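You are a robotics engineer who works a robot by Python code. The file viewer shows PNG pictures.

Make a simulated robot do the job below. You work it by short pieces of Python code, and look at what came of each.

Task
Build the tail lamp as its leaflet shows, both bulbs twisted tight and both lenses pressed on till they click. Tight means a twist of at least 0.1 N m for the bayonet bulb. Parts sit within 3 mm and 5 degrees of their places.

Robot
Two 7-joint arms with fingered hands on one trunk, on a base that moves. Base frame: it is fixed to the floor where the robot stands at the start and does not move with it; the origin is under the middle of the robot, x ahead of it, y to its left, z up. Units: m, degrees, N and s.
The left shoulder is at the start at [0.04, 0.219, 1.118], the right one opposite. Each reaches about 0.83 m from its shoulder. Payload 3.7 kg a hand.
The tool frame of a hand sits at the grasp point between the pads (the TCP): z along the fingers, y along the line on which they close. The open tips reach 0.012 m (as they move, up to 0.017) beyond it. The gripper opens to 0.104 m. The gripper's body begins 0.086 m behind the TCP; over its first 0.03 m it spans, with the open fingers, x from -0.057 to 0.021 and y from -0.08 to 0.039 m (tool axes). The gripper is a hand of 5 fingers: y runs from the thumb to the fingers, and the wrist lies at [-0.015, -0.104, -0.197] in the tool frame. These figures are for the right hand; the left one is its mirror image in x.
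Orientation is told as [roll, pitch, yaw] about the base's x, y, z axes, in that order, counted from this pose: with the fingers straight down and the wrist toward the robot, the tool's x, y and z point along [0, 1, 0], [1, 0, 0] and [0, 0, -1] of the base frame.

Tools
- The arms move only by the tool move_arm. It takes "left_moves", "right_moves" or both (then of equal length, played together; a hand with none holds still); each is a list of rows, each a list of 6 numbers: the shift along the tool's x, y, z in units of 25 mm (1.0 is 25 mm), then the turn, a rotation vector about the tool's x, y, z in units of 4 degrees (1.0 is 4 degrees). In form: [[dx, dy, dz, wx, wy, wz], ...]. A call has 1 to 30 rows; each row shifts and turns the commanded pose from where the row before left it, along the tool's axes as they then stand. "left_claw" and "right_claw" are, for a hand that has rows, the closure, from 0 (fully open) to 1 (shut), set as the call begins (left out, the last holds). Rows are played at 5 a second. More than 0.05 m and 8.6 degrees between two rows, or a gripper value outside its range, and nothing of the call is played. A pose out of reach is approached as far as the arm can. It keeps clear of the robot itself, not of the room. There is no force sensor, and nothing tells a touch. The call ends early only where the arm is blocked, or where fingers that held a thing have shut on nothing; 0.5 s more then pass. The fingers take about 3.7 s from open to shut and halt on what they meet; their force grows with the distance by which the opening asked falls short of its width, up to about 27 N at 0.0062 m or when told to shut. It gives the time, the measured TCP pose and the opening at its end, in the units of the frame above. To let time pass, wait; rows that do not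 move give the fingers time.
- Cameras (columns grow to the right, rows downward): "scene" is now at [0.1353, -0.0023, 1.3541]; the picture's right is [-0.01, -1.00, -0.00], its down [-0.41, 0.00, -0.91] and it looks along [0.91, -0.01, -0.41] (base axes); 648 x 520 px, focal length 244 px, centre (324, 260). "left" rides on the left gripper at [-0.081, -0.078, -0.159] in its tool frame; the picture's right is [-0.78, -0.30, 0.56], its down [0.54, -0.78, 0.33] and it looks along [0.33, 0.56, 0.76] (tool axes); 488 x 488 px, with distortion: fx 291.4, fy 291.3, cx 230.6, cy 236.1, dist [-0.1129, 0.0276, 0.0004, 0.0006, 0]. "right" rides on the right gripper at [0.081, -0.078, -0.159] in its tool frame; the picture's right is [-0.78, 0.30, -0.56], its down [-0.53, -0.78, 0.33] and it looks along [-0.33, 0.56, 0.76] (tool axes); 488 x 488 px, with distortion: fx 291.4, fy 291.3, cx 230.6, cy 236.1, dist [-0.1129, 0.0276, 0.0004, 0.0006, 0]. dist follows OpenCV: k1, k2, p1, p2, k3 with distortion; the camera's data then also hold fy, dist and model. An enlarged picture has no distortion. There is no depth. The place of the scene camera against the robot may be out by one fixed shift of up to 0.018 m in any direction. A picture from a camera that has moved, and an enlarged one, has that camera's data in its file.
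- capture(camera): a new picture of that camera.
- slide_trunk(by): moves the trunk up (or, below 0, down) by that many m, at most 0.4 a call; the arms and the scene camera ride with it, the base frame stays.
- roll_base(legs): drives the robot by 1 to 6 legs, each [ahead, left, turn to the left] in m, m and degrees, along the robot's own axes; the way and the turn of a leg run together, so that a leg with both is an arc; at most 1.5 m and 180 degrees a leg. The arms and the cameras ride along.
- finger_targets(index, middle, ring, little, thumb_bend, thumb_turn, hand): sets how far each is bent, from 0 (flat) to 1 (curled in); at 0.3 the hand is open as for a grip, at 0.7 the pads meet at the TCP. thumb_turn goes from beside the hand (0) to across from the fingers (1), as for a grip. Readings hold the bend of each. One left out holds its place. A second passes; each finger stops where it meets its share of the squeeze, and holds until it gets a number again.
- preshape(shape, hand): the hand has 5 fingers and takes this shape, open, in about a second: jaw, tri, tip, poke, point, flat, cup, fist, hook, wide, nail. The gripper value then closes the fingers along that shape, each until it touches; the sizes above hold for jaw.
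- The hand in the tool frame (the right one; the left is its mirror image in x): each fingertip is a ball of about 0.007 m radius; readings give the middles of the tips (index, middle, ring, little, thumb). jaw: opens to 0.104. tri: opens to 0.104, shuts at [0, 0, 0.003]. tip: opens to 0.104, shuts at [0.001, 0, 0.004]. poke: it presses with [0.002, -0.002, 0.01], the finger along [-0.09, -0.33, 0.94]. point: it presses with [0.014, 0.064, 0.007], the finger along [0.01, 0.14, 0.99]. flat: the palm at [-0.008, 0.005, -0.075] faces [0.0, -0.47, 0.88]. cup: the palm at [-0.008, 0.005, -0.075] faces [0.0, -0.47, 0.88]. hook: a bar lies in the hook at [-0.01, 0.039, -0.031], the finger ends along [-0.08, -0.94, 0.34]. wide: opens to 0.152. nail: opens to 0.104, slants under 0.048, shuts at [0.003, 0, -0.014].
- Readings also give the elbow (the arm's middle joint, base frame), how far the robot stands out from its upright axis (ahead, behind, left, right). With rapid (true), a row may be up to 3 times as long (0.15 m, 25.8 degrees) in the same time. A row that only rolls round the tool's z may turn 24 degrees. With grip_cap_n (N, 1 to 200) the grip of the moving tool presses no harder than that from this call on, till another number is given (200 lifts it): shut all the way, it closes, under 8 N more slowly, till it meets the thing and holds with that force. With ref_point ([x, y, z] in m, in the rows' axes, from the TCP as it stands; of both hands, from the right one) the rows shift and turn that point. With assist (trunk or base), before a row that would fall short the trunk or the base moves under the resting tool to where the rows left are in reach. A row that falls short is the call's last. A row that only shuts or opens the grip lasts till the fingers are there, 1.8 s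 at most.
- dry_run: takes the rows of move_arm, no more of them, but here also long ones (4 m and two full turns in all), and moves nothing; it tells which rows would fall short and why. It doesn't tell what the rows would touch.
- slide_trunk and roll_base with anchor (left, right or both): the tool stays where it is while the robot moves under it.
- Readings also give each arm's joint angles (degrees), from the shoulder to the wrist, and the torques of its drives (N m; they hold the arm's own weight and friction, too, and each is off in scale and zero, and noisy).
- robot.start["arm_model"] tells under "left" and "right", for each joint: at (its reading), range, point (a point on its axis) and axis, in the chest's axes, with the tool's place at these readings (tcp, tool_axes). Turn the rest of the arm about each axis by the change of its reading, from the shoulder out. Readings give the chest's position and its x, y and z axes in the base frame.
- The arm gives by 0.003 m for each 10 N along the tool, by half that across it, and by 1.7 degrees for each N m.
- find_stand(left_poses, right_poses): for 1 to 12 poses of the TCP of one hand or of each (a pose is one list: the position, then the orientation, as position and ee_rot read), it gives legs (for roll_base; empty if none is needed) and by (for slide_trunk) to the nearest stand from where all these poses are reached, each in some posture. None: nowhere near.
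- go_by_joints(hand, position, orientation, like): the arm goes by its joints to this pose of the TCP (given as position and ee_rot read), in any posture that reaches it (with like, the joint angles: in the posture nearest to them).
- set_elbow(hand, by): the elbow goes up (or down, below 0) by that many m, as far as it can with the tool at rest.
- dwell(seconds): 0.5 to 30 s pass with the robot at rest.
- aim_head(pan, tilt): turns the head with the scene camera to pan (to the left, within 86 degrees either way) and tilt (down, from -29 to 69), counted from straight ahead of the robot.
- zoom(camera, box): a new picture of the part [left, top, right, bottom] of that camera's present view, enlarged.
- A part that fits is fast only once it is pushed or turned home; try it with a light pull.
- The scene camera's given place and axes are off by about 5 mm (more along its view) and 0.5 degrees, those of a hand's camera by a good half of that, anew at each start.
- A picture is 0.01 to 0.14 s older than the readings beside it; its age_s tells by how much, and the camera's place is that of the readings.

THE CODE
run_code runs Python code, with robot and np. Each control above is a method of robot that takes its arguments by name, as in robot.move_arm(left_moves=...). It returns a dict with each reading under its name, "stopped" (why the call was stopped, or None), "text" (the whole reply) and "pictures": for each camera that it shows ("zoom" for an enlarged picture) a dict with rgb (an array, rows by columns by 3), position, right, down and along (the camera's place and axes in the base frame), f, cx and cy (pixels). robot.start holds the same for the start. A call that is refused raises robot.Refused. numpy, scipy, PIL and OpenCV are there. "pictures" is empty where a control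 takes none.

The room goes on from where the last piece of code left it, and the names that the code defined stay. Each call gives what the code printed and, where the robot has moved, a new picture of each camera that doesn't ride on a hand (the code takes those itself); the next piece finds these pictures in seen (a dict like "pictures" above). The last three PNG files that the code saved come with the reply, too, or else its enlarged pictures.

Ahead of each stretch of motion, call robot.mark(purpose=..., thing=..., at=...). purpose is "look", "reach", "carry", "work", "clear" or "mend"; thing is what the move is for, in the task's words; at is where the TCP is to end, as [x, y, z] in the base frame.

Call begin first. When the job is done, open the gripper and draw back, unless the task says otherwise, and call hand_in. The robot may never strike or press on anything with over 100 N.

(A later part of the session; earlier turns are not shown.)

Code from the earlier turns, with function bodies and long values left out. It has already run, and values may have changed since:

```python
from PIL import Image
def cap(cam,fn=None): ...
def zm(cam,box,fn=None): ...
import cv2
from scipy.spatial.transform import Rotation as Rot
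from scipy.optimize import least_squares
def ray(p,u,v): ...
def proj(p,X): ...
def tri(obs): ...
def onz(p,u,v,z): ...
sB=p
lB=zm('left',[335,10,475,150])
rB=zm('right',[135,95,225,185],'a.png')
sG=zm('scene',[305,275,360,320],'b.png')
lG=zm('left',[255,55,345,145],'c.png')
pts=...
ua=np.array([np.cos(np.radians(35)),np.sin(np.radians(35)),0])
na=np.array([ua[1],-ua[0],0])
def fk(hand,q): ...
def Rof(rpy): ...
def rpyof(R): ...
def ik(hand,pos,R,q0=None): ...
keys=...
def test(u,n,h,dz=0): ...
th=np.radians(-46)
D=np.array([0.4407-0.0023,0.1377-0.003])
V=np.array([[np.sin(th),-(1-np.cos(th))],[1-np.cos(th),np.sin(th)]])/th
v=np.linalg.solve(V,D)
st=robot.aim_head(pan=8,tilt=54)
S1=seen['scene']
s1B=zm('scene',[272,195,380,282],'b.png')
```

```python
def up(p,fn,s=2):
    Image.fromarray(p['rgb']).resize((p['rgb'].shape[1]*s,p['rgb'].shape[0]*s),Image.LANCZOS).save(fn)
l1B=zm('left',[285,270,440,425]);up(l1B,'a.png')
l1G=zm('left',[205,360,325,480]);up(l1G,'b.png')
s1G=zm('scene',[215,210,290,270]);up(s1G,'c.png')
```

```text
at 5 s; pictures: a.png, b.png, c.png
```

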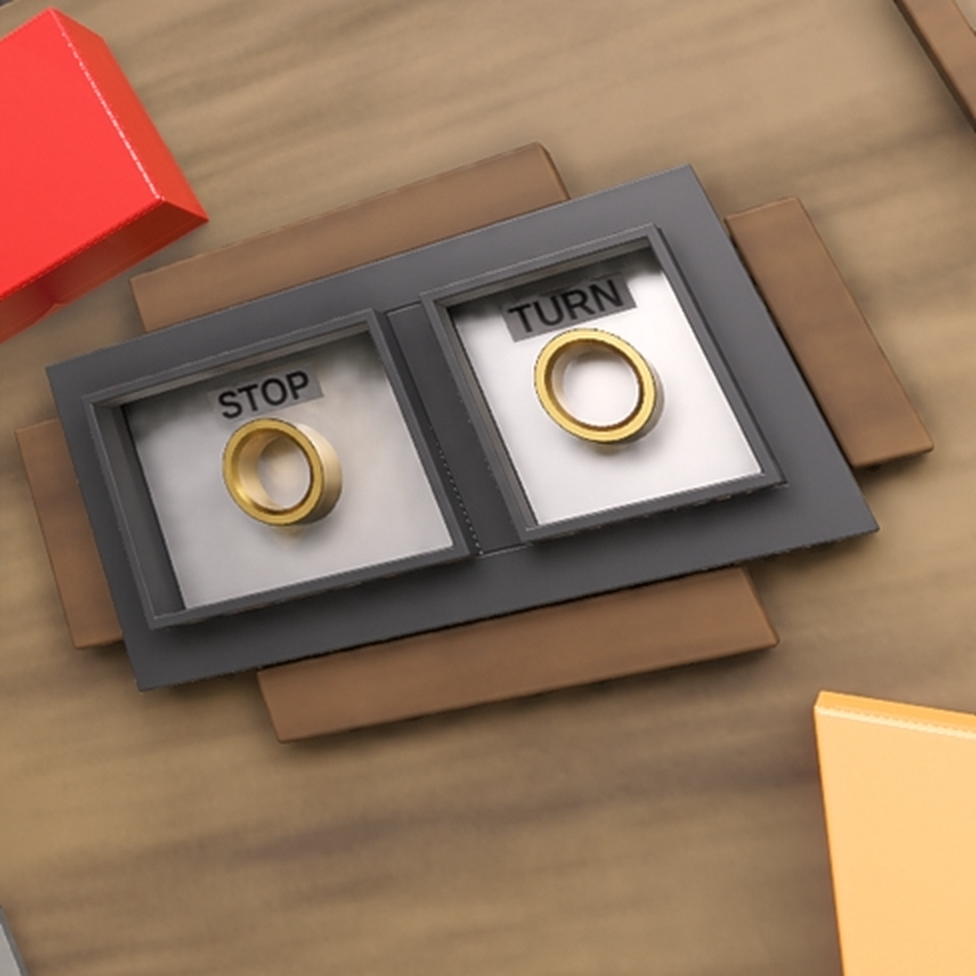

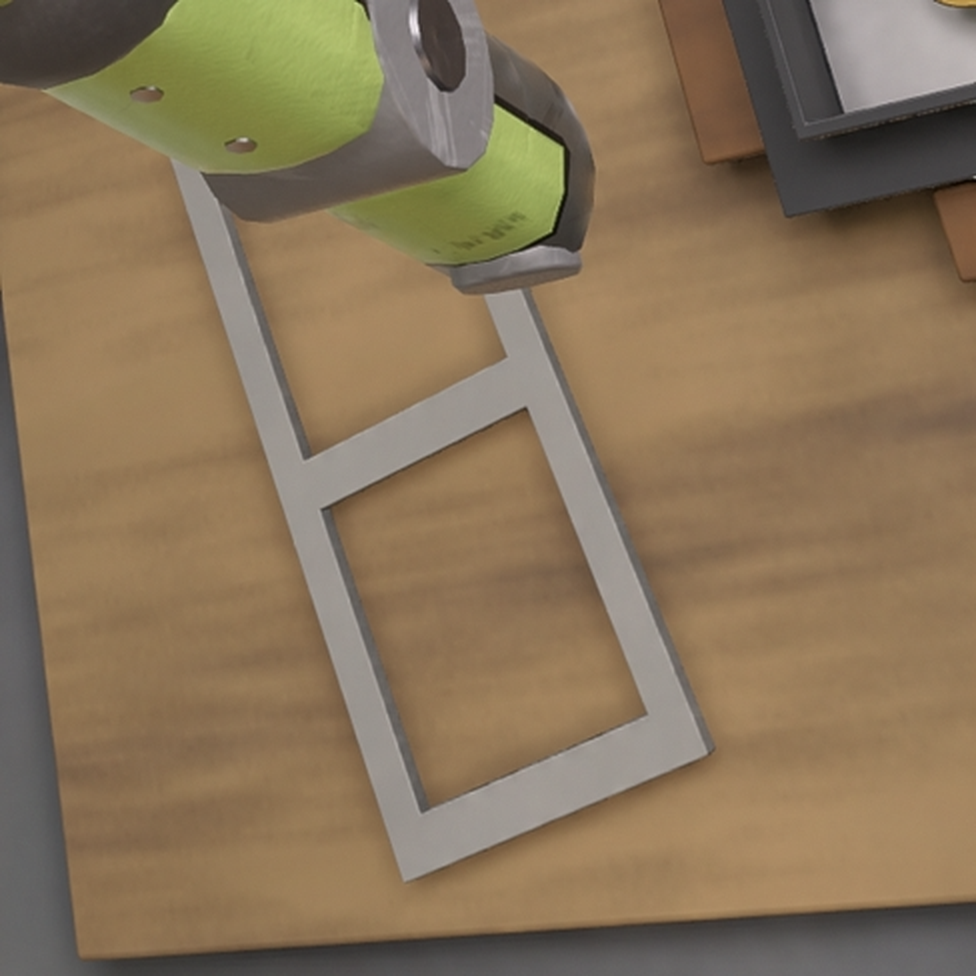

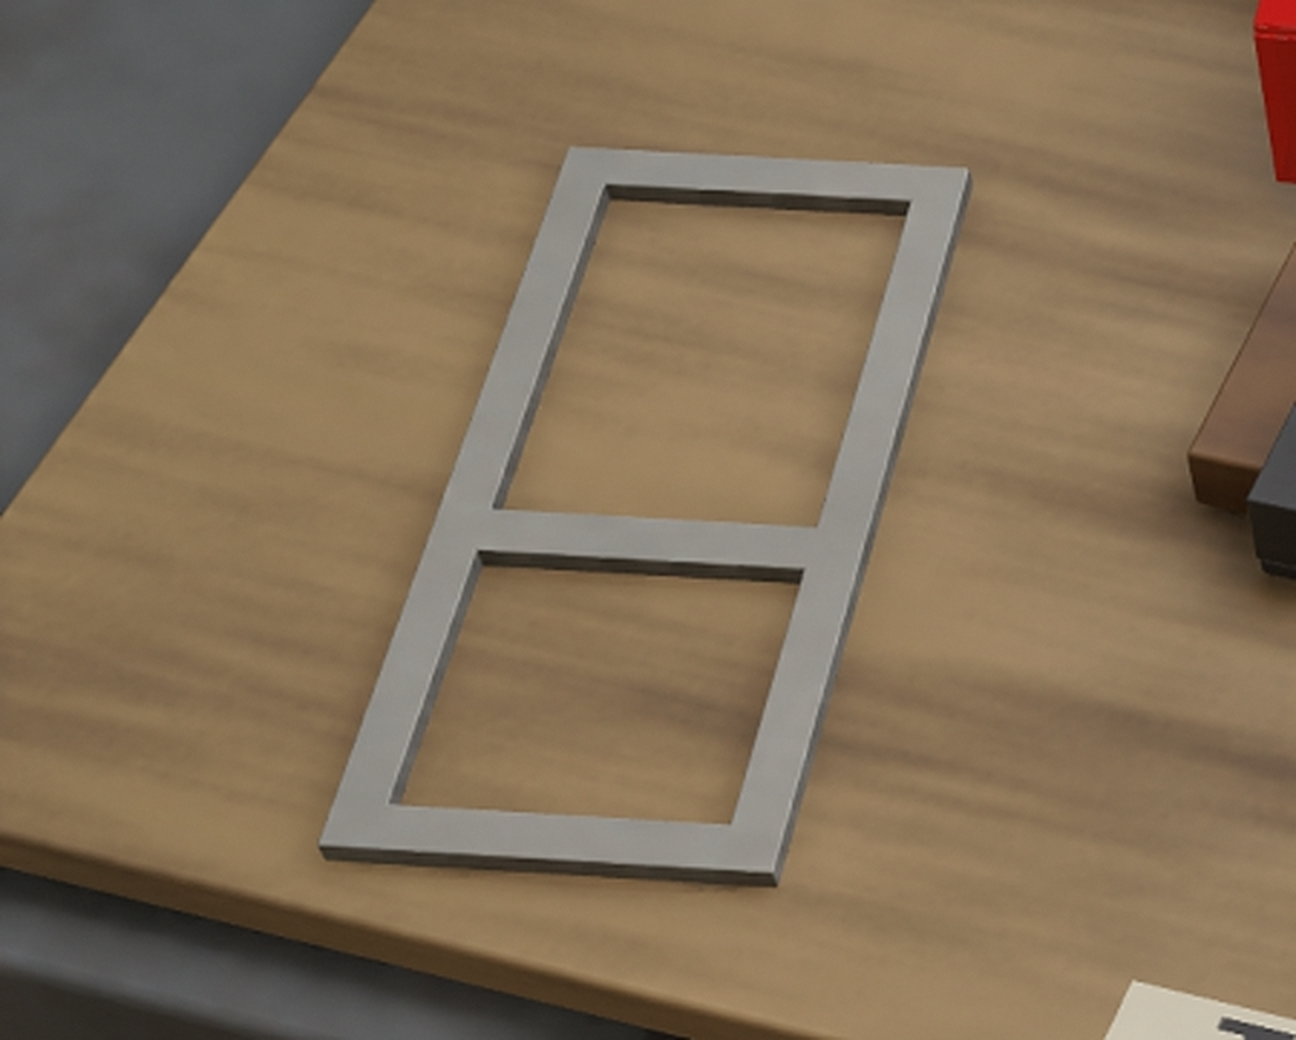

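```python
PAR={};PRI={}
def addp(n,v,sig=None):
    PAR[n]=np.atleast_1d(np.array(v,float)).copy()
    if sig is not None: PRI[n]=(PAR[n].copy(),np.broadcast_to(np.array(sig,float),PAR[n].shape).copy())
d2r=np.pi/180
addp('c_scene',np.zeros(6),[.004,.004,.007,.5*d2r,.5*d2r,.5*d2r]);addp('sh_scene',np.zeros(3),.009)
for h in('left','right'): addp('c_'+h,np.zeros(6),[.0025,.0025,.004,.3*d2r,.3*d2r,.3*d2r])
addp('odo',np.zeros(3),[.002,.002,.15*d2r])
# lamp: x,y,yaw ; dims
addp('lamp',[.866,-.2,34*d2r]);addp('lampz',[.821,.835,.827]);addp('lampd',[.076,.035,.025,.066,-.005,-.015,-.066,.031,-.04])
addp('gask',[.985,-.06,-48*d2r,.805]);addp('gaskd',[.076,.034,.026,.067,-.006,-.014,-.067])
addp('red',[.97,-.22,45*d2r,.84]);addp('redd',[.039,.028]);addp('org',[.757,-.162,-75*d2r,.84]);addp('orgd',[.027,.028])
def loc(fr,a,b,z):
    c,s=np.cos(fr[2]),np.sin(fr[2]);return np.array([fr[0]+c*a-s*b,fr[1]+s*a+c*b,z])
def mp(Q,n):
    # lamp axes: a toward the left (STOP), b toward the front
    k=n.split('_')
    if n in Q: return Q[n]
    if k[0] in('L','S','base'):
        d=Q['lampd'];sg=1 if k[1]=='front' else -1;lf=k[2]=='left'
        if k[0]=='base': return loc(Q['lamp'],d[0] if lf else -d[0],sg*d[1],Q['lampz'][0])
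        a={'L':(d[3],d[4]),'S':(d[5],d[6])}[k[0]][0 if lf else 1]
        return loc(Q['lamp'],a,sg*d[2],Q['lampz'][1])
    if n=='sockL': return loc(Q['lamp'],Q['lampd'][7],0,Q['lampz'][2])
    if n=='sockS': return loc(Q['lamp'],Q['lampd'][8],0,Q['lampz'][2])
    if k[0]=='g':
        a,b=gpt(Q,k[1]);return loc(Q['gask'],a,b,Q['gask'][3])
    if k[0]=='red':
        d=Q['redd'];return loc(Q['red'],d[0]*(1 if k[1][1]=='l' else -1),d[1]*(1 if k[1][0]=='f' else -1),Q['red'][3] if len(k)==2 else Q['zb'][0])
    if k[0]=='or':
        d=Q['orgd'];sa,sb={'a':(-1,1),'b':(1,1),'c':(1,-1),'d':(-1,-1)}[k[1]];return loc(Q['org'],sa*d[0],sb*d[1],Q['org'][3] if len(k)==2 else Q['zb'][0])
    raise KeyError(n)
def gpt(Q,c):
    d=Q['gaskd'];sg=1 if c[1]=='l' else -1
    if c[0] in'fb': return (d[0] if c[0]=='b' else -d[0]),sg*d[1]
    return d[2+int(c[0])],sg*d[2]
addp('zb',[.802])
def corr(p,cam,grp=None,Q=None):
    Q=Q or PAR
    Rm=np.array([p['right'],p['down'],p['along']]).T;U,_,Vt=np.linalg.svd(Rm);Rm=U@Vt
    c=Q['c_'+cam].copy()
    if grp and 'n_'+grp in Q: c=c+Q['n_'+grp]
    o=p['position']+Rm@c[:3];Rm=Rm@Rot.from_rotvec(c[3:]).as_matrix()
    first=grp is not None and grp.endswith('_0')
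    if cam=='scene': o=o+Rot.from_euler('z',0 if first else -45.7,degrees=True).apply(Q['sh_scene'])
    if first:
        Rz=Rot.from_euler('z',Q['odo'][2]).as_matrix();o=Rz@o+np.r_[Q['odo'][:2],0];Rm=Rz@Rm
    q=dict(p);q.update(position=o,right=Rm[:,0],down=Rm[:,1],along=Rm[:,2]);return q
VIEWS=[]
def addv(p,cam,grp,obs,s=1,sig=1.0):
    if 'n_'+grp not in PAR: addp('n_'+grp,np.zeros(6),[.0003]*3+[.05*d2r]*3)
    VIEWS.append((p,cam,grp,list(obs.keys()),np.array(list(obs.values()),float)/s,sig))
EXTRA=[]
def solve(verbose=True):
    names=list(PAR);sz=[len(PAR[n]) for n in names];ix=np.cumsum([0]+sz)
    un=lambda x:{n:x[ix[i]:ix[i+1]] for i,n in enumerate(names)}
    def rv(Q,V): 
        p,cam,grp,ks,uv,sig=V;return (proj(corr(p,cam,grp,Q),np.array([mp(Q,k) for k in ks]))-uv)/sig
    def f(x):
        Q=un(x);return np.concatenate([rv(Q,V).ravel() for V in VIEWS]+[(Q[n]-m)/s for n,(m,s) in PRI.items()]+[np.ravel(e(Q)) for e in EXTRA])
    s=least_squares(f,np.concatenate([PAR[n] for n in names]),x_scale=1e-3,loss='soft_l1',f_scale=2,max_nfev=25)
    PAR.update({k:v.copy() for k,v in un(s.x).items()});sd=un(np.sqrt(np.diag(np.linalg.pinv(s.jac.T@s.jac))))
    if verbose:
        for n in names:
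            if not n.startswith('n_'): print(n,PAR[n],'+-',np.round(sd[n]*1000,1))
        for V in VIEWS:
            r=rv(PAR,V)*V[5];e=np.linalg.norm(r,axis=1);print(V[2],'rms %.2f'%np.sqrt((e**2).mean()),'max',V[3][e.argmax()],r[e.argmax()].round(1))
for pic,cam in[(sB,'scene'),(lB,'left'),(rB,'right'),(sG,'scene'),(lG,'left')]:
    addv(pic,cam,cam+'_0',{k:(o[1],o[2]) for k,os in pts.items() for o in os if o[0] is pic})
addv(s1B,'scene','scene_1',{'sockL':(215.5,221),'sockS':(365,255),'L_front_left':(121,229),'L_back_left':(147,151),'L_front_right':(276,263),'L_back_right':(307,184),'S_front_left':(298,268),'S_back_left':(329,189),'S_front_right':(406,292),'S_back_right':(432,210),
 'base_front_right':(423,340),'base_back_right':(460,216),'base_front_left':(92,264),'red_fl':(94,99),'red_fr':(257,108),'red_br':(267,27),'red_bl':(113,20),'or_a':(280,431),'or_b':(359,344),'or_c':(473,408),'or_d':(400,502),'red_fl_0':(103,151),'or_a_0':(280,477),'or_c_0':(466,456)})
addv(l1B,'left','left_1',{'sockL':(274,472),'sockS':(595,385),'L_front_left':(152,629),'L_back_left':(80,396),'L_front_right':(470,554),'L_back_right':(371,307),'S_front_left':(523,542),'S_back_left':(417,294),'S_front_right':(784,481),'S_back_right':(654,222),
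 'base_front_right':(879,529),'base_back_right':(690,164),'base_front_left':(139,691),'base_back_left':(46,367),'red_fr':(161,198),'red_br':(53,6),'red_fr_0':(209,218),'or_b':(814,708),'or_b_0':(821,690)},2,0.7)
addv(l1G,'left','left_1',{'g_fl':(405,881),'g_fr':(708,753),'g_4l':(421,812),'g_4r':(648,714),'g_3l':(320,508),'g_3r':(528,406),'g_2l':(304,460),'g_2r':(508,357)},2,0.7)
addv(s1G,'scene','scene_1',{'g_fl':(319,847),'g_fr':(777,873),'g_4l':(388,803),'g_4r':(733,824),'g_3l':(478,549),'g_3r':(805,569),'g_2l':(492,509),'g_2r':(818,527),'g_1l':(607,184),'g_1r':(910,201),'g_bl':(569,147),'g_br':(968,168)},2)
solve()
```

```text
c_scene [ 0.0024 -0.0109 -0.0107  0.0062  0.0186  0.0105] +- [3.9 2.7 2.3 1.8 3.  2.6]
sh_scene [-0.0056  0.0015 -0.0024] +- [4.  4.5 3.7]
c_left [ 0.0015 -0.0013  0.0066  0.0095  0.0049  0.0149] +- [2.3 1.9 3.4 2.  2.3 2.7]
c_right [ 0.0009 -0.0015 -0.0006 -0.0031  0.0032  0.0171] +- [2.  1.9 2.7 3.1 3.  3.7]
odo [0.0008 0.0021 0.0009] +- [1.9 1.7 1.3]
lamp [ 0.8712 -0.1993  0.6187] +- [3.6 2.1 3.4]
lampz [0.8233 0.8365 0.8269] +- [5.3 5.2 5.2]
lampd [ 0.0753  0.036   0.0249  0.064  -0.0061 -0.0166 -0.0647  0.0291 -0.0405] +- [0.7 0.3 0.2 0.6 0.2 0.2 0.6 0.4 0.4]
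gask [ 0.9821 -0.0616 -0.7456  0.8097] +- [4.5 2.8 3.6 5.4]
gaskd [ 0.0731  0.034   0.0259  0.0651 -0.0067 -0.0153 -0.0647] +- [0.7 0.3 0.2 0.7 0.2 0.3 0.6]
red [ 0.9762 -0.2237  0.8126  0.8405] +- [4.4 2.2 4.8 5.2]
redd [0.038  0.0277] +- [0.4 0.3]
org [ 0.7593 -0.1622 -1.3042  0.8408] +- [2.8 2.1 4.5 5.1]
orgd [0.0269 0.0278] +- [0.3 0.3]
zb [0.8066] +- [5.4]
scene_0 rms 1.44 max S_back_left [-0.8 -2.4]
left_0 rms 1.55 max S_front_right [-2.9  0.4]
right_0 rms 1.64 max L_back_left [-3.2 -0.5]
scene_0 rms 1.24 max g_br [ 0.4 -1.6]
left_0 rms 1.29 max g_fr [-1.7 -0.1]
scene_1 rms 2.88 max L_back_left [12.3  1.3]
left_1 rms 0.68 max L_front_left [-1.4 -0. ]
left_1 rms 0.60 max g_4r [-0.  -0.9]
scene_1 rms 0.80 max g_fr [-1.6 -0.2]
at 5 s; pictures: none, as the robot has not moved
```

```python
def rect(pre): return [pre+'_front_left',pre+'_front_right',pre+'_back_right',pre+'_back_left']
LOOPS={'lamp':[rect('L'),rect('S'),rect('base')],'gask':[['g_fl','g_fr','g_br','g_bl'],['g_1l','g_1r','g_2r','g_2l'],['g_3l','g_3r','g_4r','g_4l']],'red':[['red_fl','red_fr','red_br','red_bl']],'org':[['or_a','or_b','or_c','or_d']]}
def overlay(p,cam,grp,fn,objs=('lamp','gask','red','org'),s=2,loops=(),dots=()):
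    im=np.array(Image.fromarray(p['rgb']).resize((p['rgb'].shape[1]*s,p['rgb'].shape[0]*s),Image.LANCZOS));q=corr(p,cam,grp)
    Ls=[np.array([mp(PAR,k) for k in l]) for o in objs for l in LOOPS[o]]+list(loops)
    for l in Ls:
        uv=proj(q,l)*s-.5
        cv2.polylines(im,[np.round(uv*16).astype(np.int32)],True,(0,255,255),1,cv2.LINE_AA,4)
    for X in dots:
        u,v=proj(q,X)[0]*s;cv2.drawMarker(im,(int(u),int(v)),(255,0,255),cv2.MARKER_CROSS,12,1)
    Image.fromarray(im).save(fn)
overlay(s1B,'scene','scene_1','a.png',dots=[mp(PAR,'sockL'),mp(PAR,'sockS')])
overlay(rB,'right','right_0','b.png',dots=[mp(PAR,'sockL'),mp(PAR,'sockS')])
overlay(lB,'left','left_0','c.png',dots=[mp(PAR,'sockL'),mp(PAR,'sockS')])
```

```text
at 5 s; pictures: a.png, b.png, c.png
```

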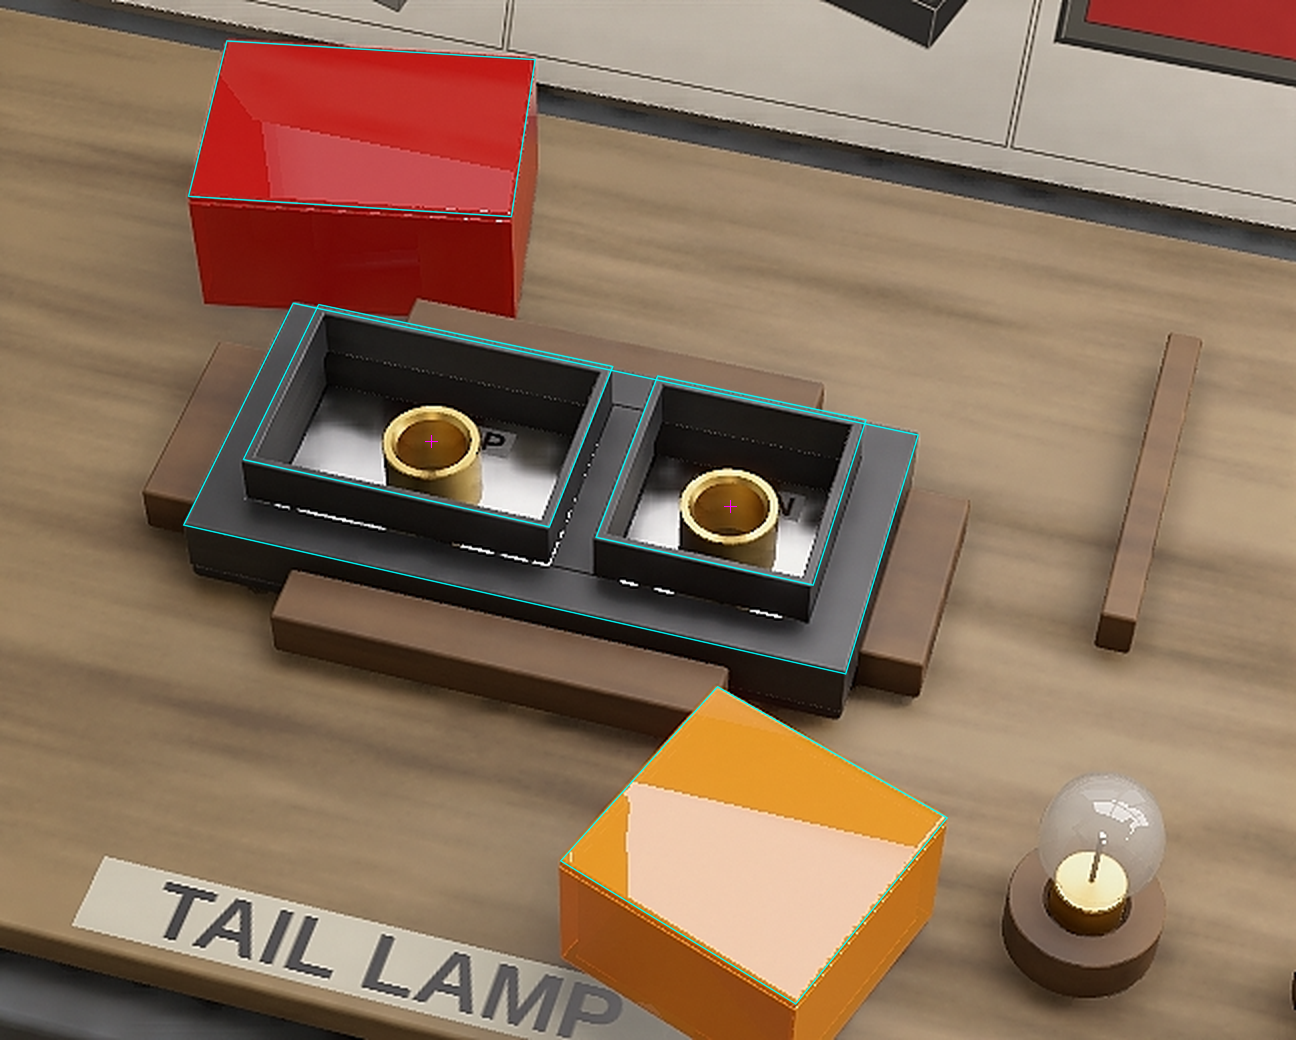

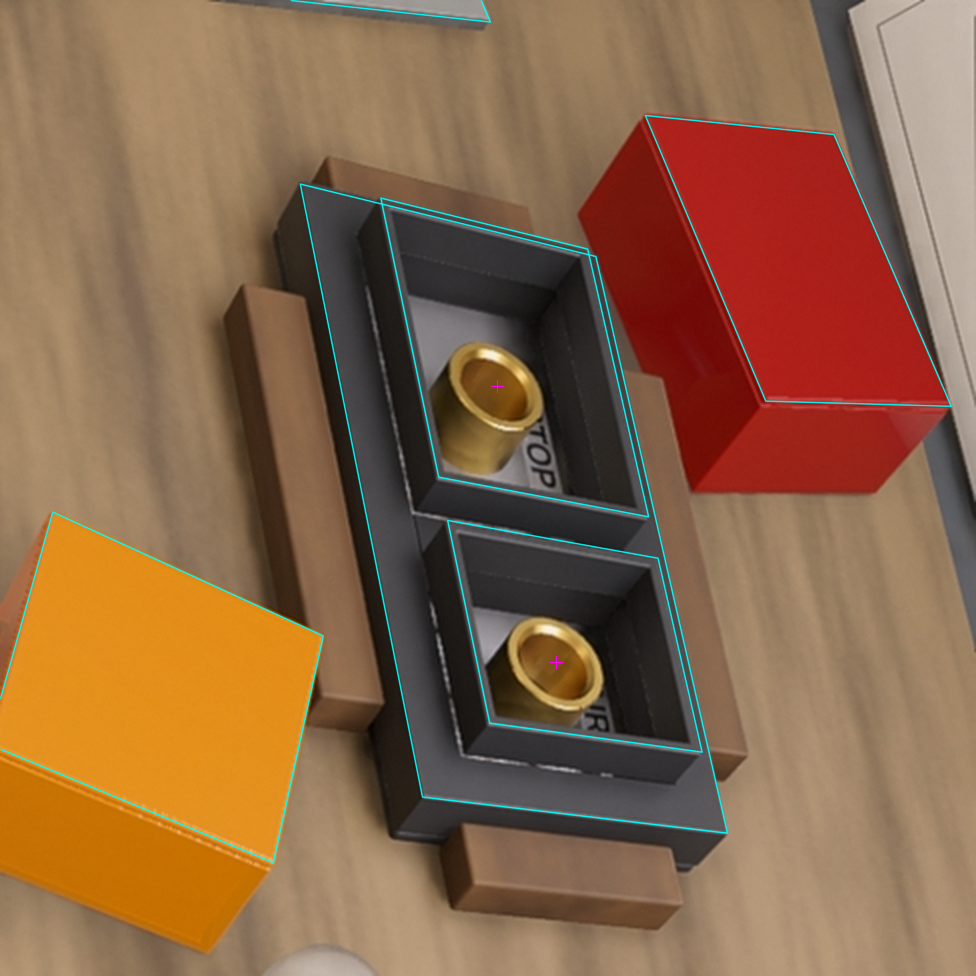

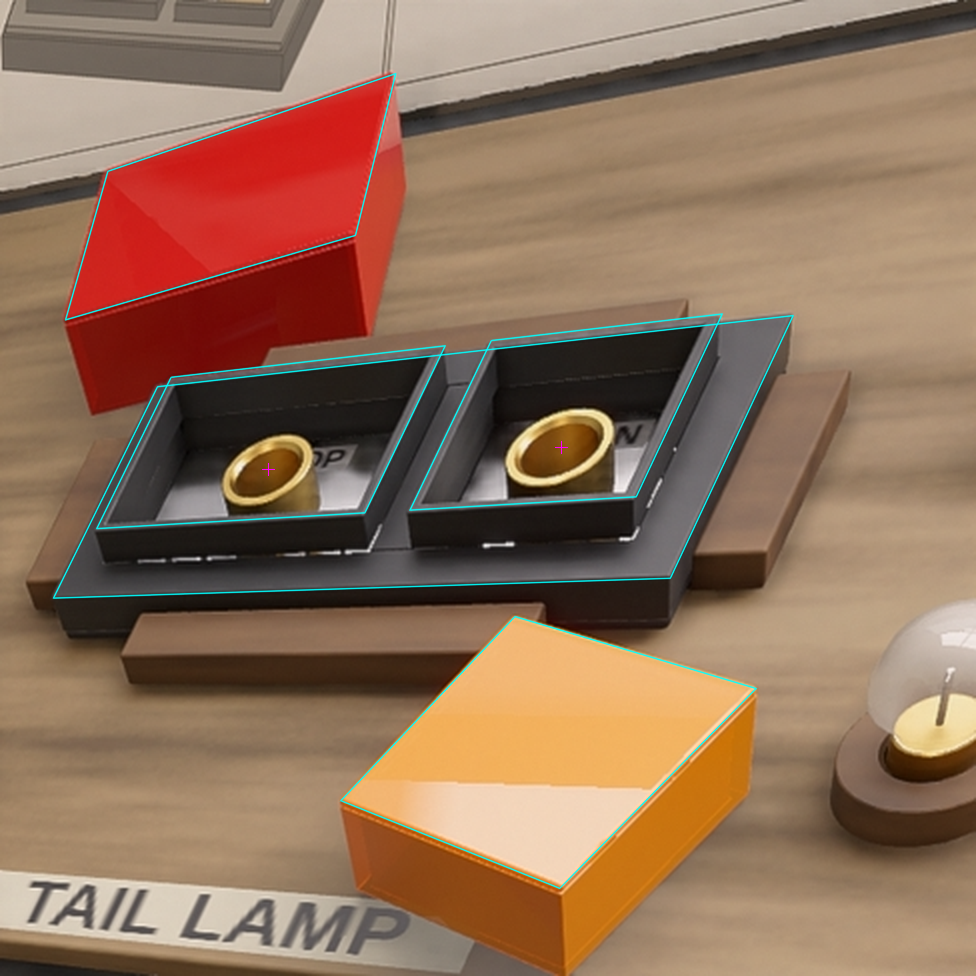

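```python
V=VIEWS[5];V[3][V[3].index('L_back_left')]='base_back_left'
solve(False)
from scipy.spatial.transform import Slerp
CMD={h:(np.array(st[h+'_position']),Rof(st[h+'_ee_rot'])) for h in('left','right')}
def meas(h,s=None):
    s=s or st;return np.array(s[h+'_position']),Rof(s[h+'_ee_rot'])
def plan(h,wps,v=0.03,w=6.0,n=None,blend=0.03,ease=True):
    # waypoints (pos,R) -> smooth list of poses
    Ps=np.array([CMD[h][0]]+[np.array(a,float) for a,_ in wps]);Rs=Rot.from_matrix([CMD[h][1]]+[b for _,b in wps])
    cost=np.maximum(np.linalg.norm(np.diff(Ps,axis=0),axis=1)/v,np.degrees((Rs[1:]*Rs[:-1].inv()).magnitude())/w)+1e-6
    T=np.r_[0,np.cumsum(cost)];n=n or int(min(30,max(1,np.ceil(T[-1]*(1.15 if ease else 1)+(1 if ease else 0)))))
    s=np.arange(1,n+1)/n
    if ease: s=s-0.55*np.sin(2*np.pi*s)/(2*np.pi)
    t=np.clip(s*T[-1],0,T[-1]);sl=Slerp(T,Rs);out=[]
    for ti in t:
        b=min(blend/v,ti,T[-1]-ti);tt=np.linspace(ti-b,ti+b,9)
        out.append((np.array([np.interp(tt,T,Ps[:,k]).mean() for k in range(3)]),sl(ti).as_matrix()))
    return out
def rows_of(h,poses):
    p0,Ra=CMD[h];rows=[]
    for p1,Rb in poses:
        rows.append([float(x) for x in np.r_[Ra.T@(p1-p0)/0.025,np.degrees(Rot.from_matrix(Ra.T@Rb).as_rotvec())/4]]);p0,Ra=p1,Rb
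    return rows
def show(h):
    print(h,'t',st['time_s'],'pos',st[h+'_position'],'rot',st[h+'_ee_rot'],'err mm',((np.array(st[h+'_position'])-CMD[h][0])*1000).round(1),'cmd rot',rpyof(CMD[h][1]).round(1),'gap',st[h+'_finger_gap'],'stopped',st['stopped'])
    print('   q',st[h+'_joint angles'],'tau',st[h+'_joint torques'],'elbow',st[h+'_elbow'],'\n   bend',st[h+'_bend'],'tips',st[h+'_fingertips'])
def play(left=None,right=None,quiet=False,**kw):
    global st
    for h,ps in(('left',left),('right',right)):
        if ps is not None: kw[h+'_moves']=rows_of(h,ps)
    st=robot.move_arm(**kw)
    for h,ps in(('left',left),('right',right)):
        if ps is not None:
            CMD[h]=ps[-1]
            if not quiet or st['stopped']: show(h)
    return st
def hold(h,n=1): return [CMD[h]]*n
gy=np.degrees(PAR['gask'][2]);gb=loc(PAR['gask'],(PAR['gaskd'][4]+PAR['gaskd'][5])/2,0,PAR['gask'][3]);print(gb,gy)
Rg=Rof([0,0,gy]);tgt=gb-Rg@np.array([-0.003,0,0]);tgt[2]=0.835
ps=plan('left',[(tgt+[0,0,0.06],Rg),(tgt,Rg)])
print(robot.dry_run(left_moves=rows_of('left',ps))['text'][:400])
robot.mark(purpose="reach",thing="gasket",at=[float(tgt[0]),float(tgt[1]),0.80])
st=robot.preshape(shape='nail',hand='left')
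play(left=ps,left_claw=0.8)
print(st['text'][-300:],st['pictures'].keys())
L2=cap('left');up(L2,'a.png')
```

```text
[ 0.9675 -0.0511  0.8154] -41.930381442933275
every row is in reach
left fingertips at the last pose, as now bent (base frame): [[1.008, -0.091, 0.833], [1.02, -0.079, 0.832], [1.033, -0.067, 0.836], [1.04, -0.054, 0.855], [0.925, -0.008, 0.834]]
left t 9.4 pos [0.968, -0.0478, 0.8353] rot [0.1, 0.3, -42.0] err mm [-1.5  1.1  0.3] cmd rot [  0.    0.  -41.9] gap 0.0209 stopped None
   q [50.8, 55.4, -57.0, 113.6, 40.2, -76.0, 55.9] tau [12.87, 6.35, 7.5, 2.09, -0.49, 0.01, 0.14] elbow [0.913, 0.3242, 1.0051] 
   bend [0.72, 0.93, 0.95, 0.96, 0.5, 1.0] tips [[-0.0025, 0.0165, -0.014], [0.0091, -0.0031, -0.0469], [0.0255, -0.0068, -0.0545], [0.0354, -0.008, -0.0624], [-0.0025, -0.0183, -0.015]]
0.0, -120.0]
trunk travel left (down, up): [-0.355, 0.117]
robot x, y, heading: [0.4423, 0.1374, -45.8]
stands out: [0.563, 0.371, 0.547, 0.531]
chest position: [0.4403, 0.1363, 1.117]
chest axes: [[0.6999, -0.7143, -0.0017], [0.7143, 0.6999, 0.0], [0.0012, -0.0012, 1.0]]
head pan, tilt: [8.0, 54.1] dict_keys([])
at 9 s; pictures: scene, a.png
```

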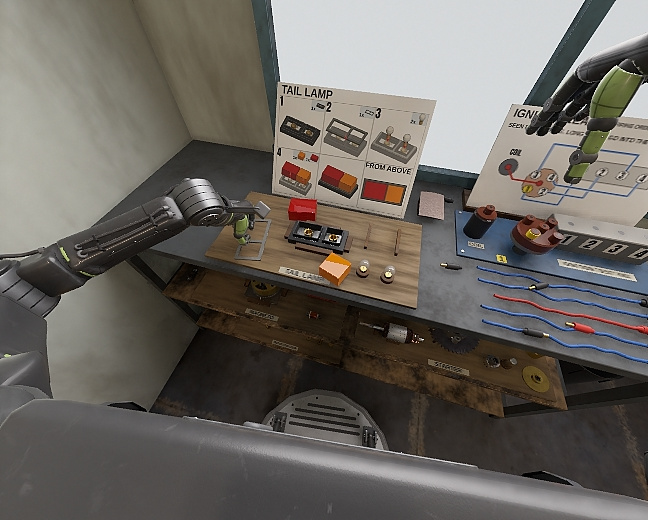

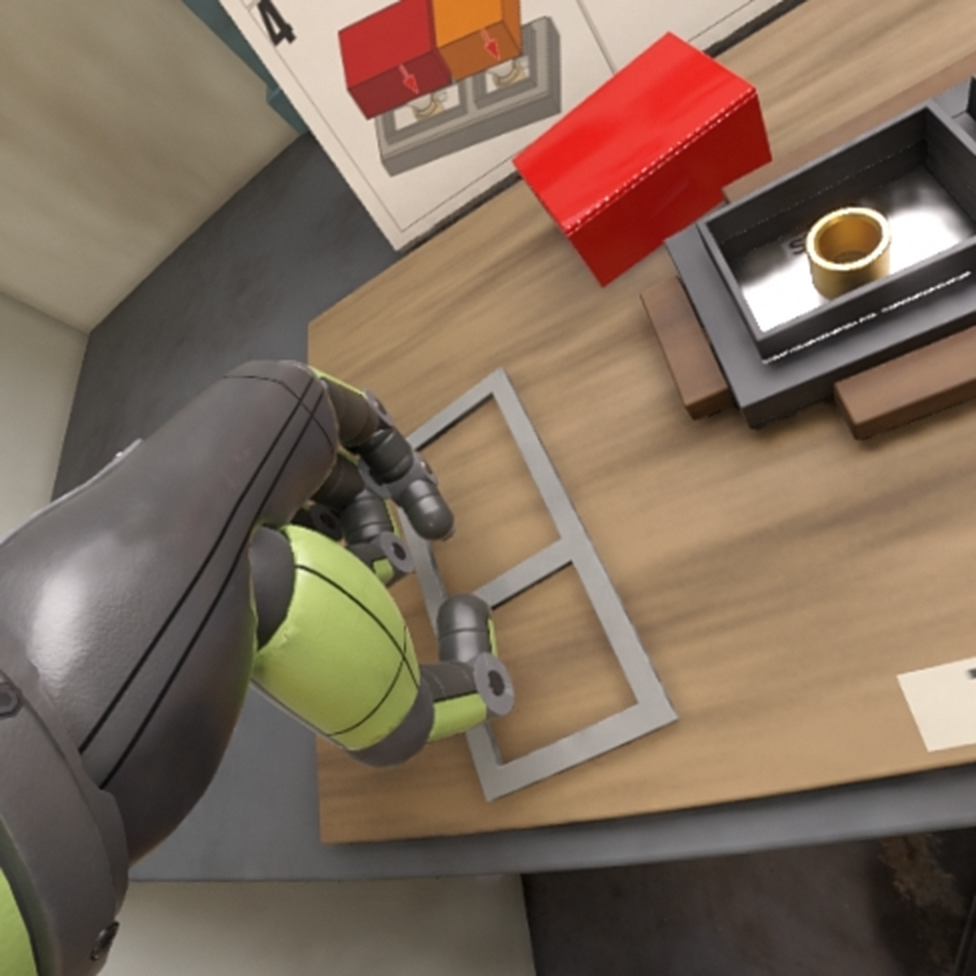

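```python
l2G=zm('left',[150,175,380,405]);up(l2G,'a.png')
l2B=zm('left',[250,5,480,235]);up(l2B,'b.png')
s2G=zm('scene',[210,200,290,264]);up(s2G,'c.png')
st2=st
```

```text
at 9 s; pictures: a.png, b.png, c.png
```

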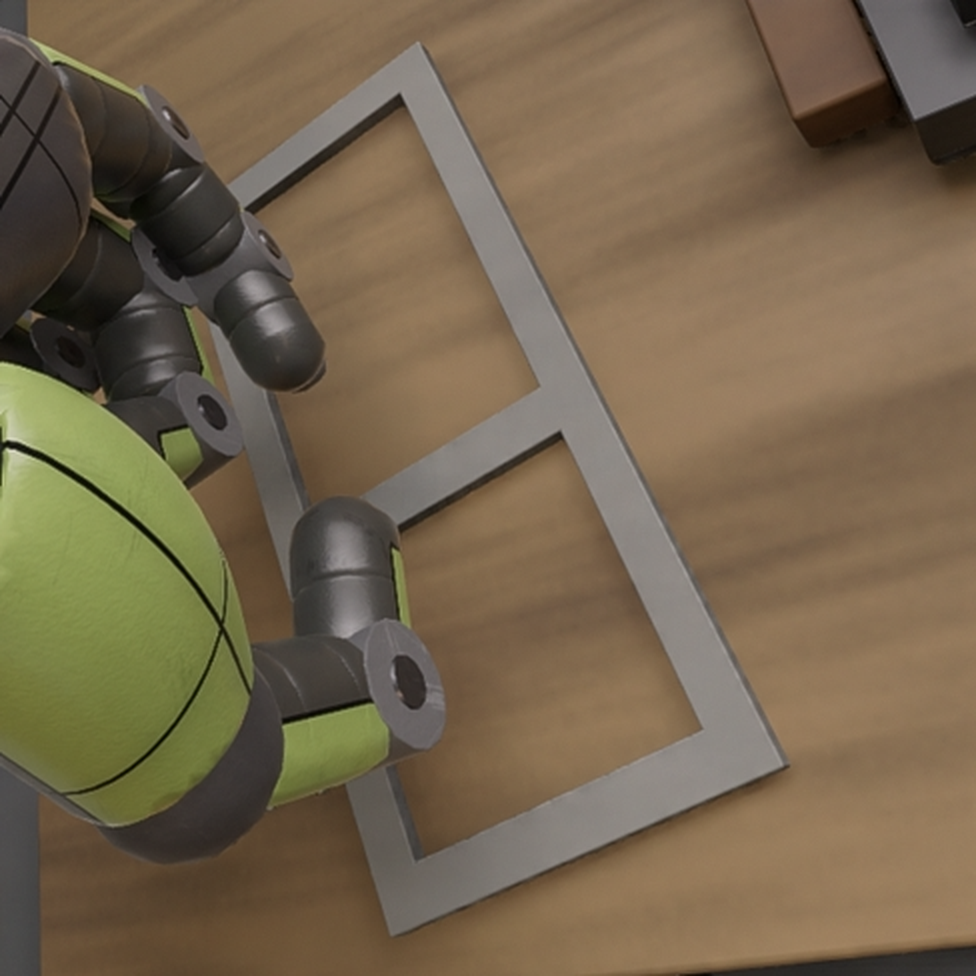

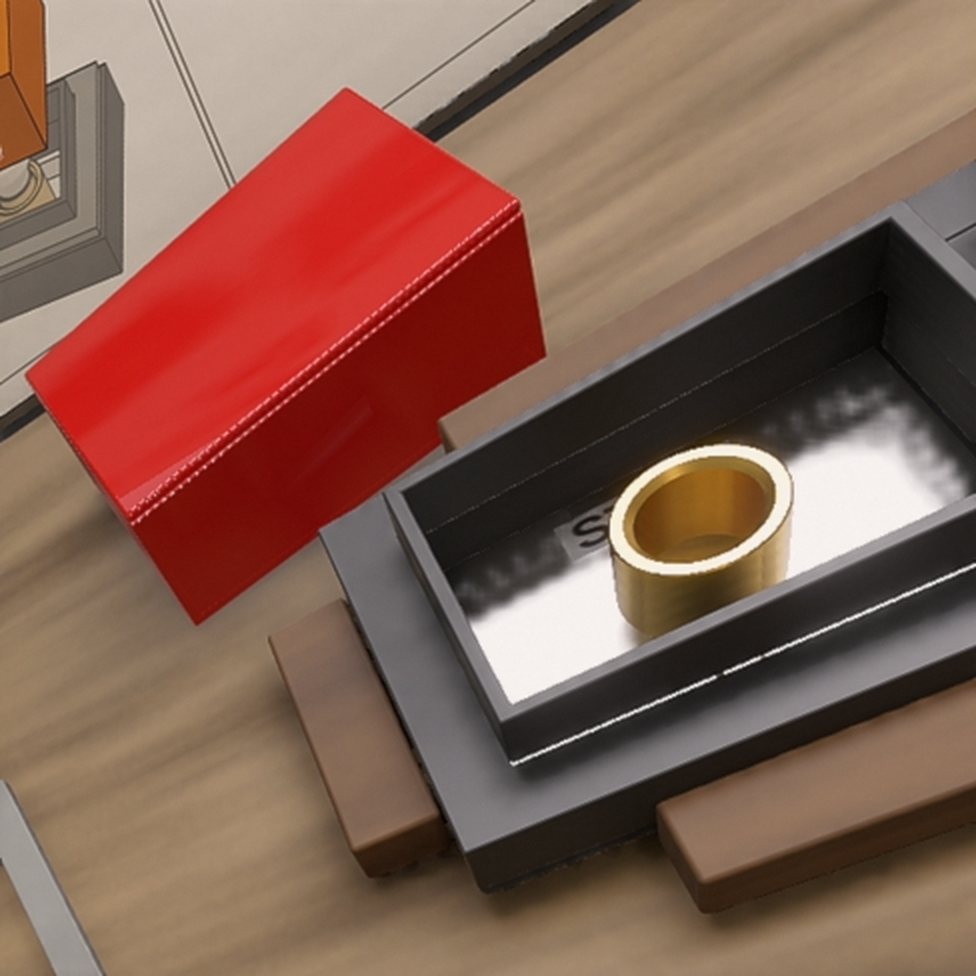

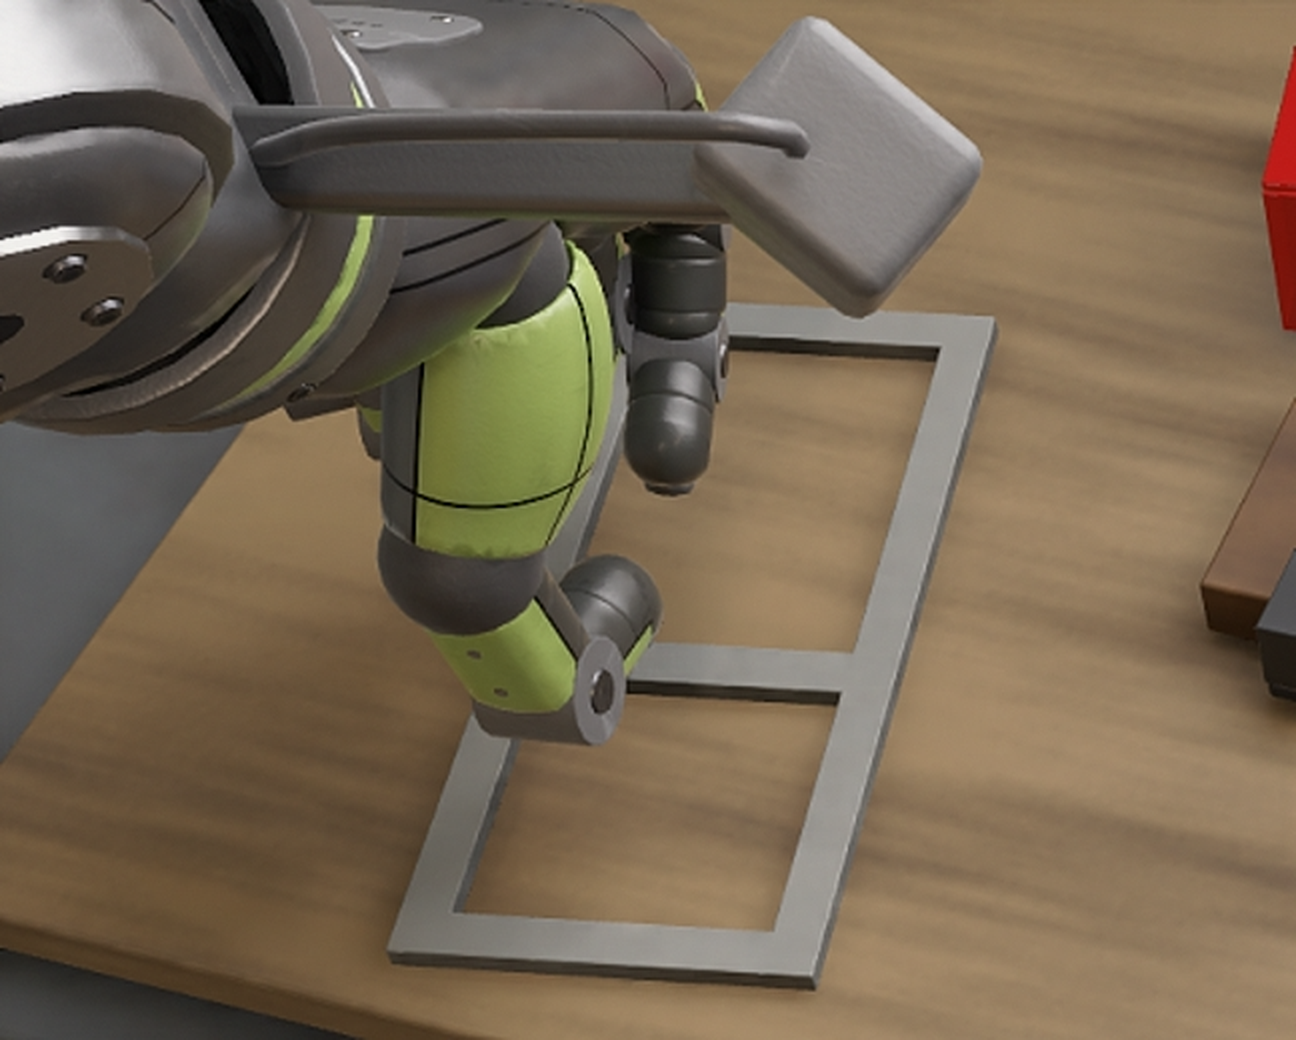

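```python
def tipw(h,i,s=None):
    s=s or st;p_,R_=meas(h,s);return p_+R_@np.array(s[h+'_fingertips'][i])
addp('ti2',tipw('left',0,st2),.0007);addp('tt2',tipw('left',4,st2),.0007)
addv(l2G,'left','left_2',{'g_fl':(390,935),'g_fr':(785,765),'g_4l':(416,860),'g_4r':(703,729),'g_3r':(561,430),'g_2r':(541,386),'g_1r':(399,91),'g_br':(418,41),'ti2':(283,348),'tt2':(344,548)},2,0.7)
addv(l2B,'left','left_2',{'sockL':(701,509),'L_front_left':(503,722),'L_back_left':(384,492),'L_back_right':(898,200),'base_front_left':(467,854),'base_back_left':(319,531),'red_fl':(126,512),'red_fr':(519,200),'red_br':(346,87),'red_bl':(25,374),'red_fl_0':(197,626),'red_fr_0':(546,356)},2,0.7)
addv(s2G,'scene','scene_2',{'g_fl':(387,950),'g_fr':(815,976),'g_4l':(454,911),'g_4r':(775,930),'g_3r':(841,691),'g_2r':(853,652),'g_1r':(940,347),'g_br':(995,316),'ti2':(667,445),'tt2':(611,604)},2)
def solve(verbose=True,it=8,views=True):
    names=list(PAR);sz=[len(PAR[n]) for n in names];ix=np.cumsum([0]+sz)
    un=lambda x:{n:x[ix[i]:ix[i+1]] for i,n in enumerate(names)}
    def rv(Q,V): 
        p,cam,grp,ks,uv,sig=V;return (proj(corr(p,cam,grp,Q),np.array([mp(Q,k) for k in ks]))-uv)/sig
    def f(x):
        Q=un(x);return np.concatenate([rv(Q,V).ravel() for V in VIEWS]+[(Q[n]-m)/s for n,(m,s) in PRI.items()]+[np.ravel(e(Q)) for e in EXTRA])
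    x=np.concatenate([PAR[n] for n in names]);nv=sum(2*len(V[3]) for V in VIEWS)
    for i in range(it):
        r=f(x)
        if i%3==0: J=np.array([(f(x+1e-6*e)-r)/1e-6 for e in np.eye(len(x))]).T
        w=np.ones(len(r));w[:nv]=(1+(r[:nv]/2)**2)**-.25
        x=x-np.linalg.lstsq(J*w[:,None],r*w,rcond=None)[0]
    Jw=J*w[:,None]
    PAR.update({k:v.copy() for k,v in un(x).items()});sd=un(np.sqrt(np.diag(np.linalg.pinv(Jw.T@Jw))))
    if verbose:
        for n in names:
            if not n.startswith('n_') and (verbose is True or n in verbose): print(n,PAR[n],'+-',np.round(sd[n]*1000,1))
        for V in (VIEWS if views is True else VIEWS[len(VIEWS)-views:]):
            r=rv(PAR,V)*V[5];e=np.linalg.norm(r,axis=1);print(V[2],'rms %.2f'%np.sqrt((e**2).mean()),'max',V[3][e.argmax()],r[e.argmax()].round(1),(PAR['n_'+V[2]]/PRI['n_'+V[2]][1]).round(1))
PRI['odo']=(np.zeros(3),np.array([.004,.004,.3*d2r]))
solve()
print(PAR['ti2']-PRI['ti2'][0],PAR['tt2']-PRI['tt2'][0])
```

```text
c_scene [ 0.0032 -0.0073 -0.0126  0.0083  0.0094  0.0026] +- [3.6 2.1 1.9 1.4 2.1 1.6]
sh_scene [-0.0067 -0.0045 -0.0001] +- [2.1 3.7 2.5]
c_left [ 0.0022  0.0015 -0.0005  0.0031  0.0017  0.0055] +- [0.6 0.6 1.2 1.2 1.6 1.7]
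c_right [ 0.0016  0.0005 -0.0041  0.0026  0.0039  0.0052] +- [1.7 1.4 1.9 2.6 2.6 2.5]
odo [ 0.0001  0.0051 -0.0011] +- [1.  1.3 1.2]
lamp [ 0.8642 -0.1951  0.6304] +- [0.9 0.6 2. ]
lampz [0.8295 0.8423 0.833 ] +- [1. 1. 1.]
lampd [ 0.0747  0.0358  0.0248  0.0636 -0.0057 -0.0163 -0.0641  0.0288 -0.0401] +- [0.1 0.1 0.1 0.2 0.1 0.2 0.2 0.2 0.2]
gask [ 0.9732 -0.0571 -0.7332  0.816 ] +- [0.8 0.5 2.2 1. ]
gaskd [ 0.0727  0.0338  0.0256  0.0648 -0.0067 -0.0153 -0.0646] +- [0.2 0.1 0.1 0.3 0.2 0.2 0.2]
red [ 0.9687 -0.2181  0.828   0.847 ] +- [0.9 0.6 2.9 1. ]
redd [0.0377 0.0275] +- [0.1 0.1]
org [ 0.7526 -0.1593 -1.2911  0.8465] +- [0.9 0.7 3.6 1. ]
orgd [0.0267 0.0277] +- [0.1 0.1]
zb [0.8131] +- [1.1]
ti2 [ 0.9789 -0.061   0.8492] +- [0.6 0.5 0.6]
tt2 [ 0.9529 -0.0373  0.8503] +- [0.6 0.5 0.6]
scene_0 rms 1.37 max base_front_right [2.5 0.8] [-0.4 -0.1 -0.4  0.8 -1.5 -0.6]
left_0 rms 1.57 max S_front_right [-3.   0.7] [ 0.2 -0.3  0.3  1.   0.3  0.7]
right_0 rms 1.74 max L_back_left [-3.4 -0.2] [ 0.1  0.  -0.1  0.1  0.1  0.2]
scene_0 rms 1.20 max g_br [ 0.1 -1.6] [-0.4 -0.1 -0.4  0.8 -1.5 -0.6]
left_0 rms 1.10 max g_br [ 1.3 -0.3] [ 0.2 -0.3  0.3  1.   0.3  0.7]
scene_1 rms 1.40 max base_front_right [ 0.1 -3.5] [ 0.2 -0.3  0.3 -0.1  0.9  0.2]
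left_1 rms 0.69 max S_back_left [1.3 0. ] [-0.7  0.3  0.3 -0.4 -1.   0.2]
left_1 rms 0.45 max g_3r [-0.7 -0.4] [-0.7  0.3  0.3 -0.4 -1.   0.2]
scene_1 rms 0.75 max g_fr [-1.3 -0.5] [ 0.2 -0.3  0.3 -0.1  0.9  0.2]
left_2 rms 0.54 max g_fl [0.9 0.8] [ 0.6  0.1 -0.6 -0.5  0.7 -0.7]
left_2 rms 1.28 max red_fl [0.9 2.6] [ 0.6  0.1 -0.6 -0.5  0.7 -0.7]
scene_2 rms 0.62 max ti2 [ 0.9 -0.2] [ 0.2  0.2  0.  -0.6  0.7  0.4]
[ 0.0003 -0.0002  0.    ] [ 0.0001  0.0002 -0.    ]
at 9 s; pictures: none, as the robot has not moved
```

```python
X,e=tri([(corr(l2G,'left','left_2'),313/2,384/2),(corr(s2G,'scene','scene_2'),669/2,492/2)]);p_,R_=meas('left');print('nail in tool',R_.T@(X-p_),e)
gb=loc(PAR['gask'],(PAR['gaskd'][4]+PAR['gaskd'][5])/2,0,PAR['gask'][3]);mid=(tipw('left',0)+tipw('left',4))/2
tgt=CMD['left'][0]+(gb-mid);tgt[2]=0.8068;print(gb-mid)
play(left=plan('left',[(tgt,Rg)],v=0.006))
a=zm('left',[170,220,290,340]);up(a,'a.png')
b=zm('scene',[225,215,280,259]);up(b,'b.png')
```

```text
nail in tool [-0.0025  0.0117 -0.0083] [0.1 0.1]
[-0.0007 -0.0006 -0.0338]
left t 11.1 pos [0.9675, -0.0484, 0.807] rot [0.2, 0.5, -42.0] err mm [-1.4  1.   0.2] cmd rot [  0.    0.  -41.9] gap 0.0209 stopped None
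   q [47.7, 54.8, -58.2, 112.0, 36.8, -72.8, 56.8] tau [12.28, 5.55, 7.25, 2.3, -0.65, 0.13, 0.2] elbow [0.9099, 0.3271, 0.9939] 
   bend [0.72, 0.93, 0.95, 0.96, 0.5, 1.0] tips [[-0.0025, 0.0165, -0.014], [0.0091, -0.0031, -0.0469], [0.0255, -0.0068, -0.0545], [0.0354, -0.008, -0.0624], [-0.0025, -0.0183, -0.015]]
at 11 s; pictures: scene, a.png, b.png
```

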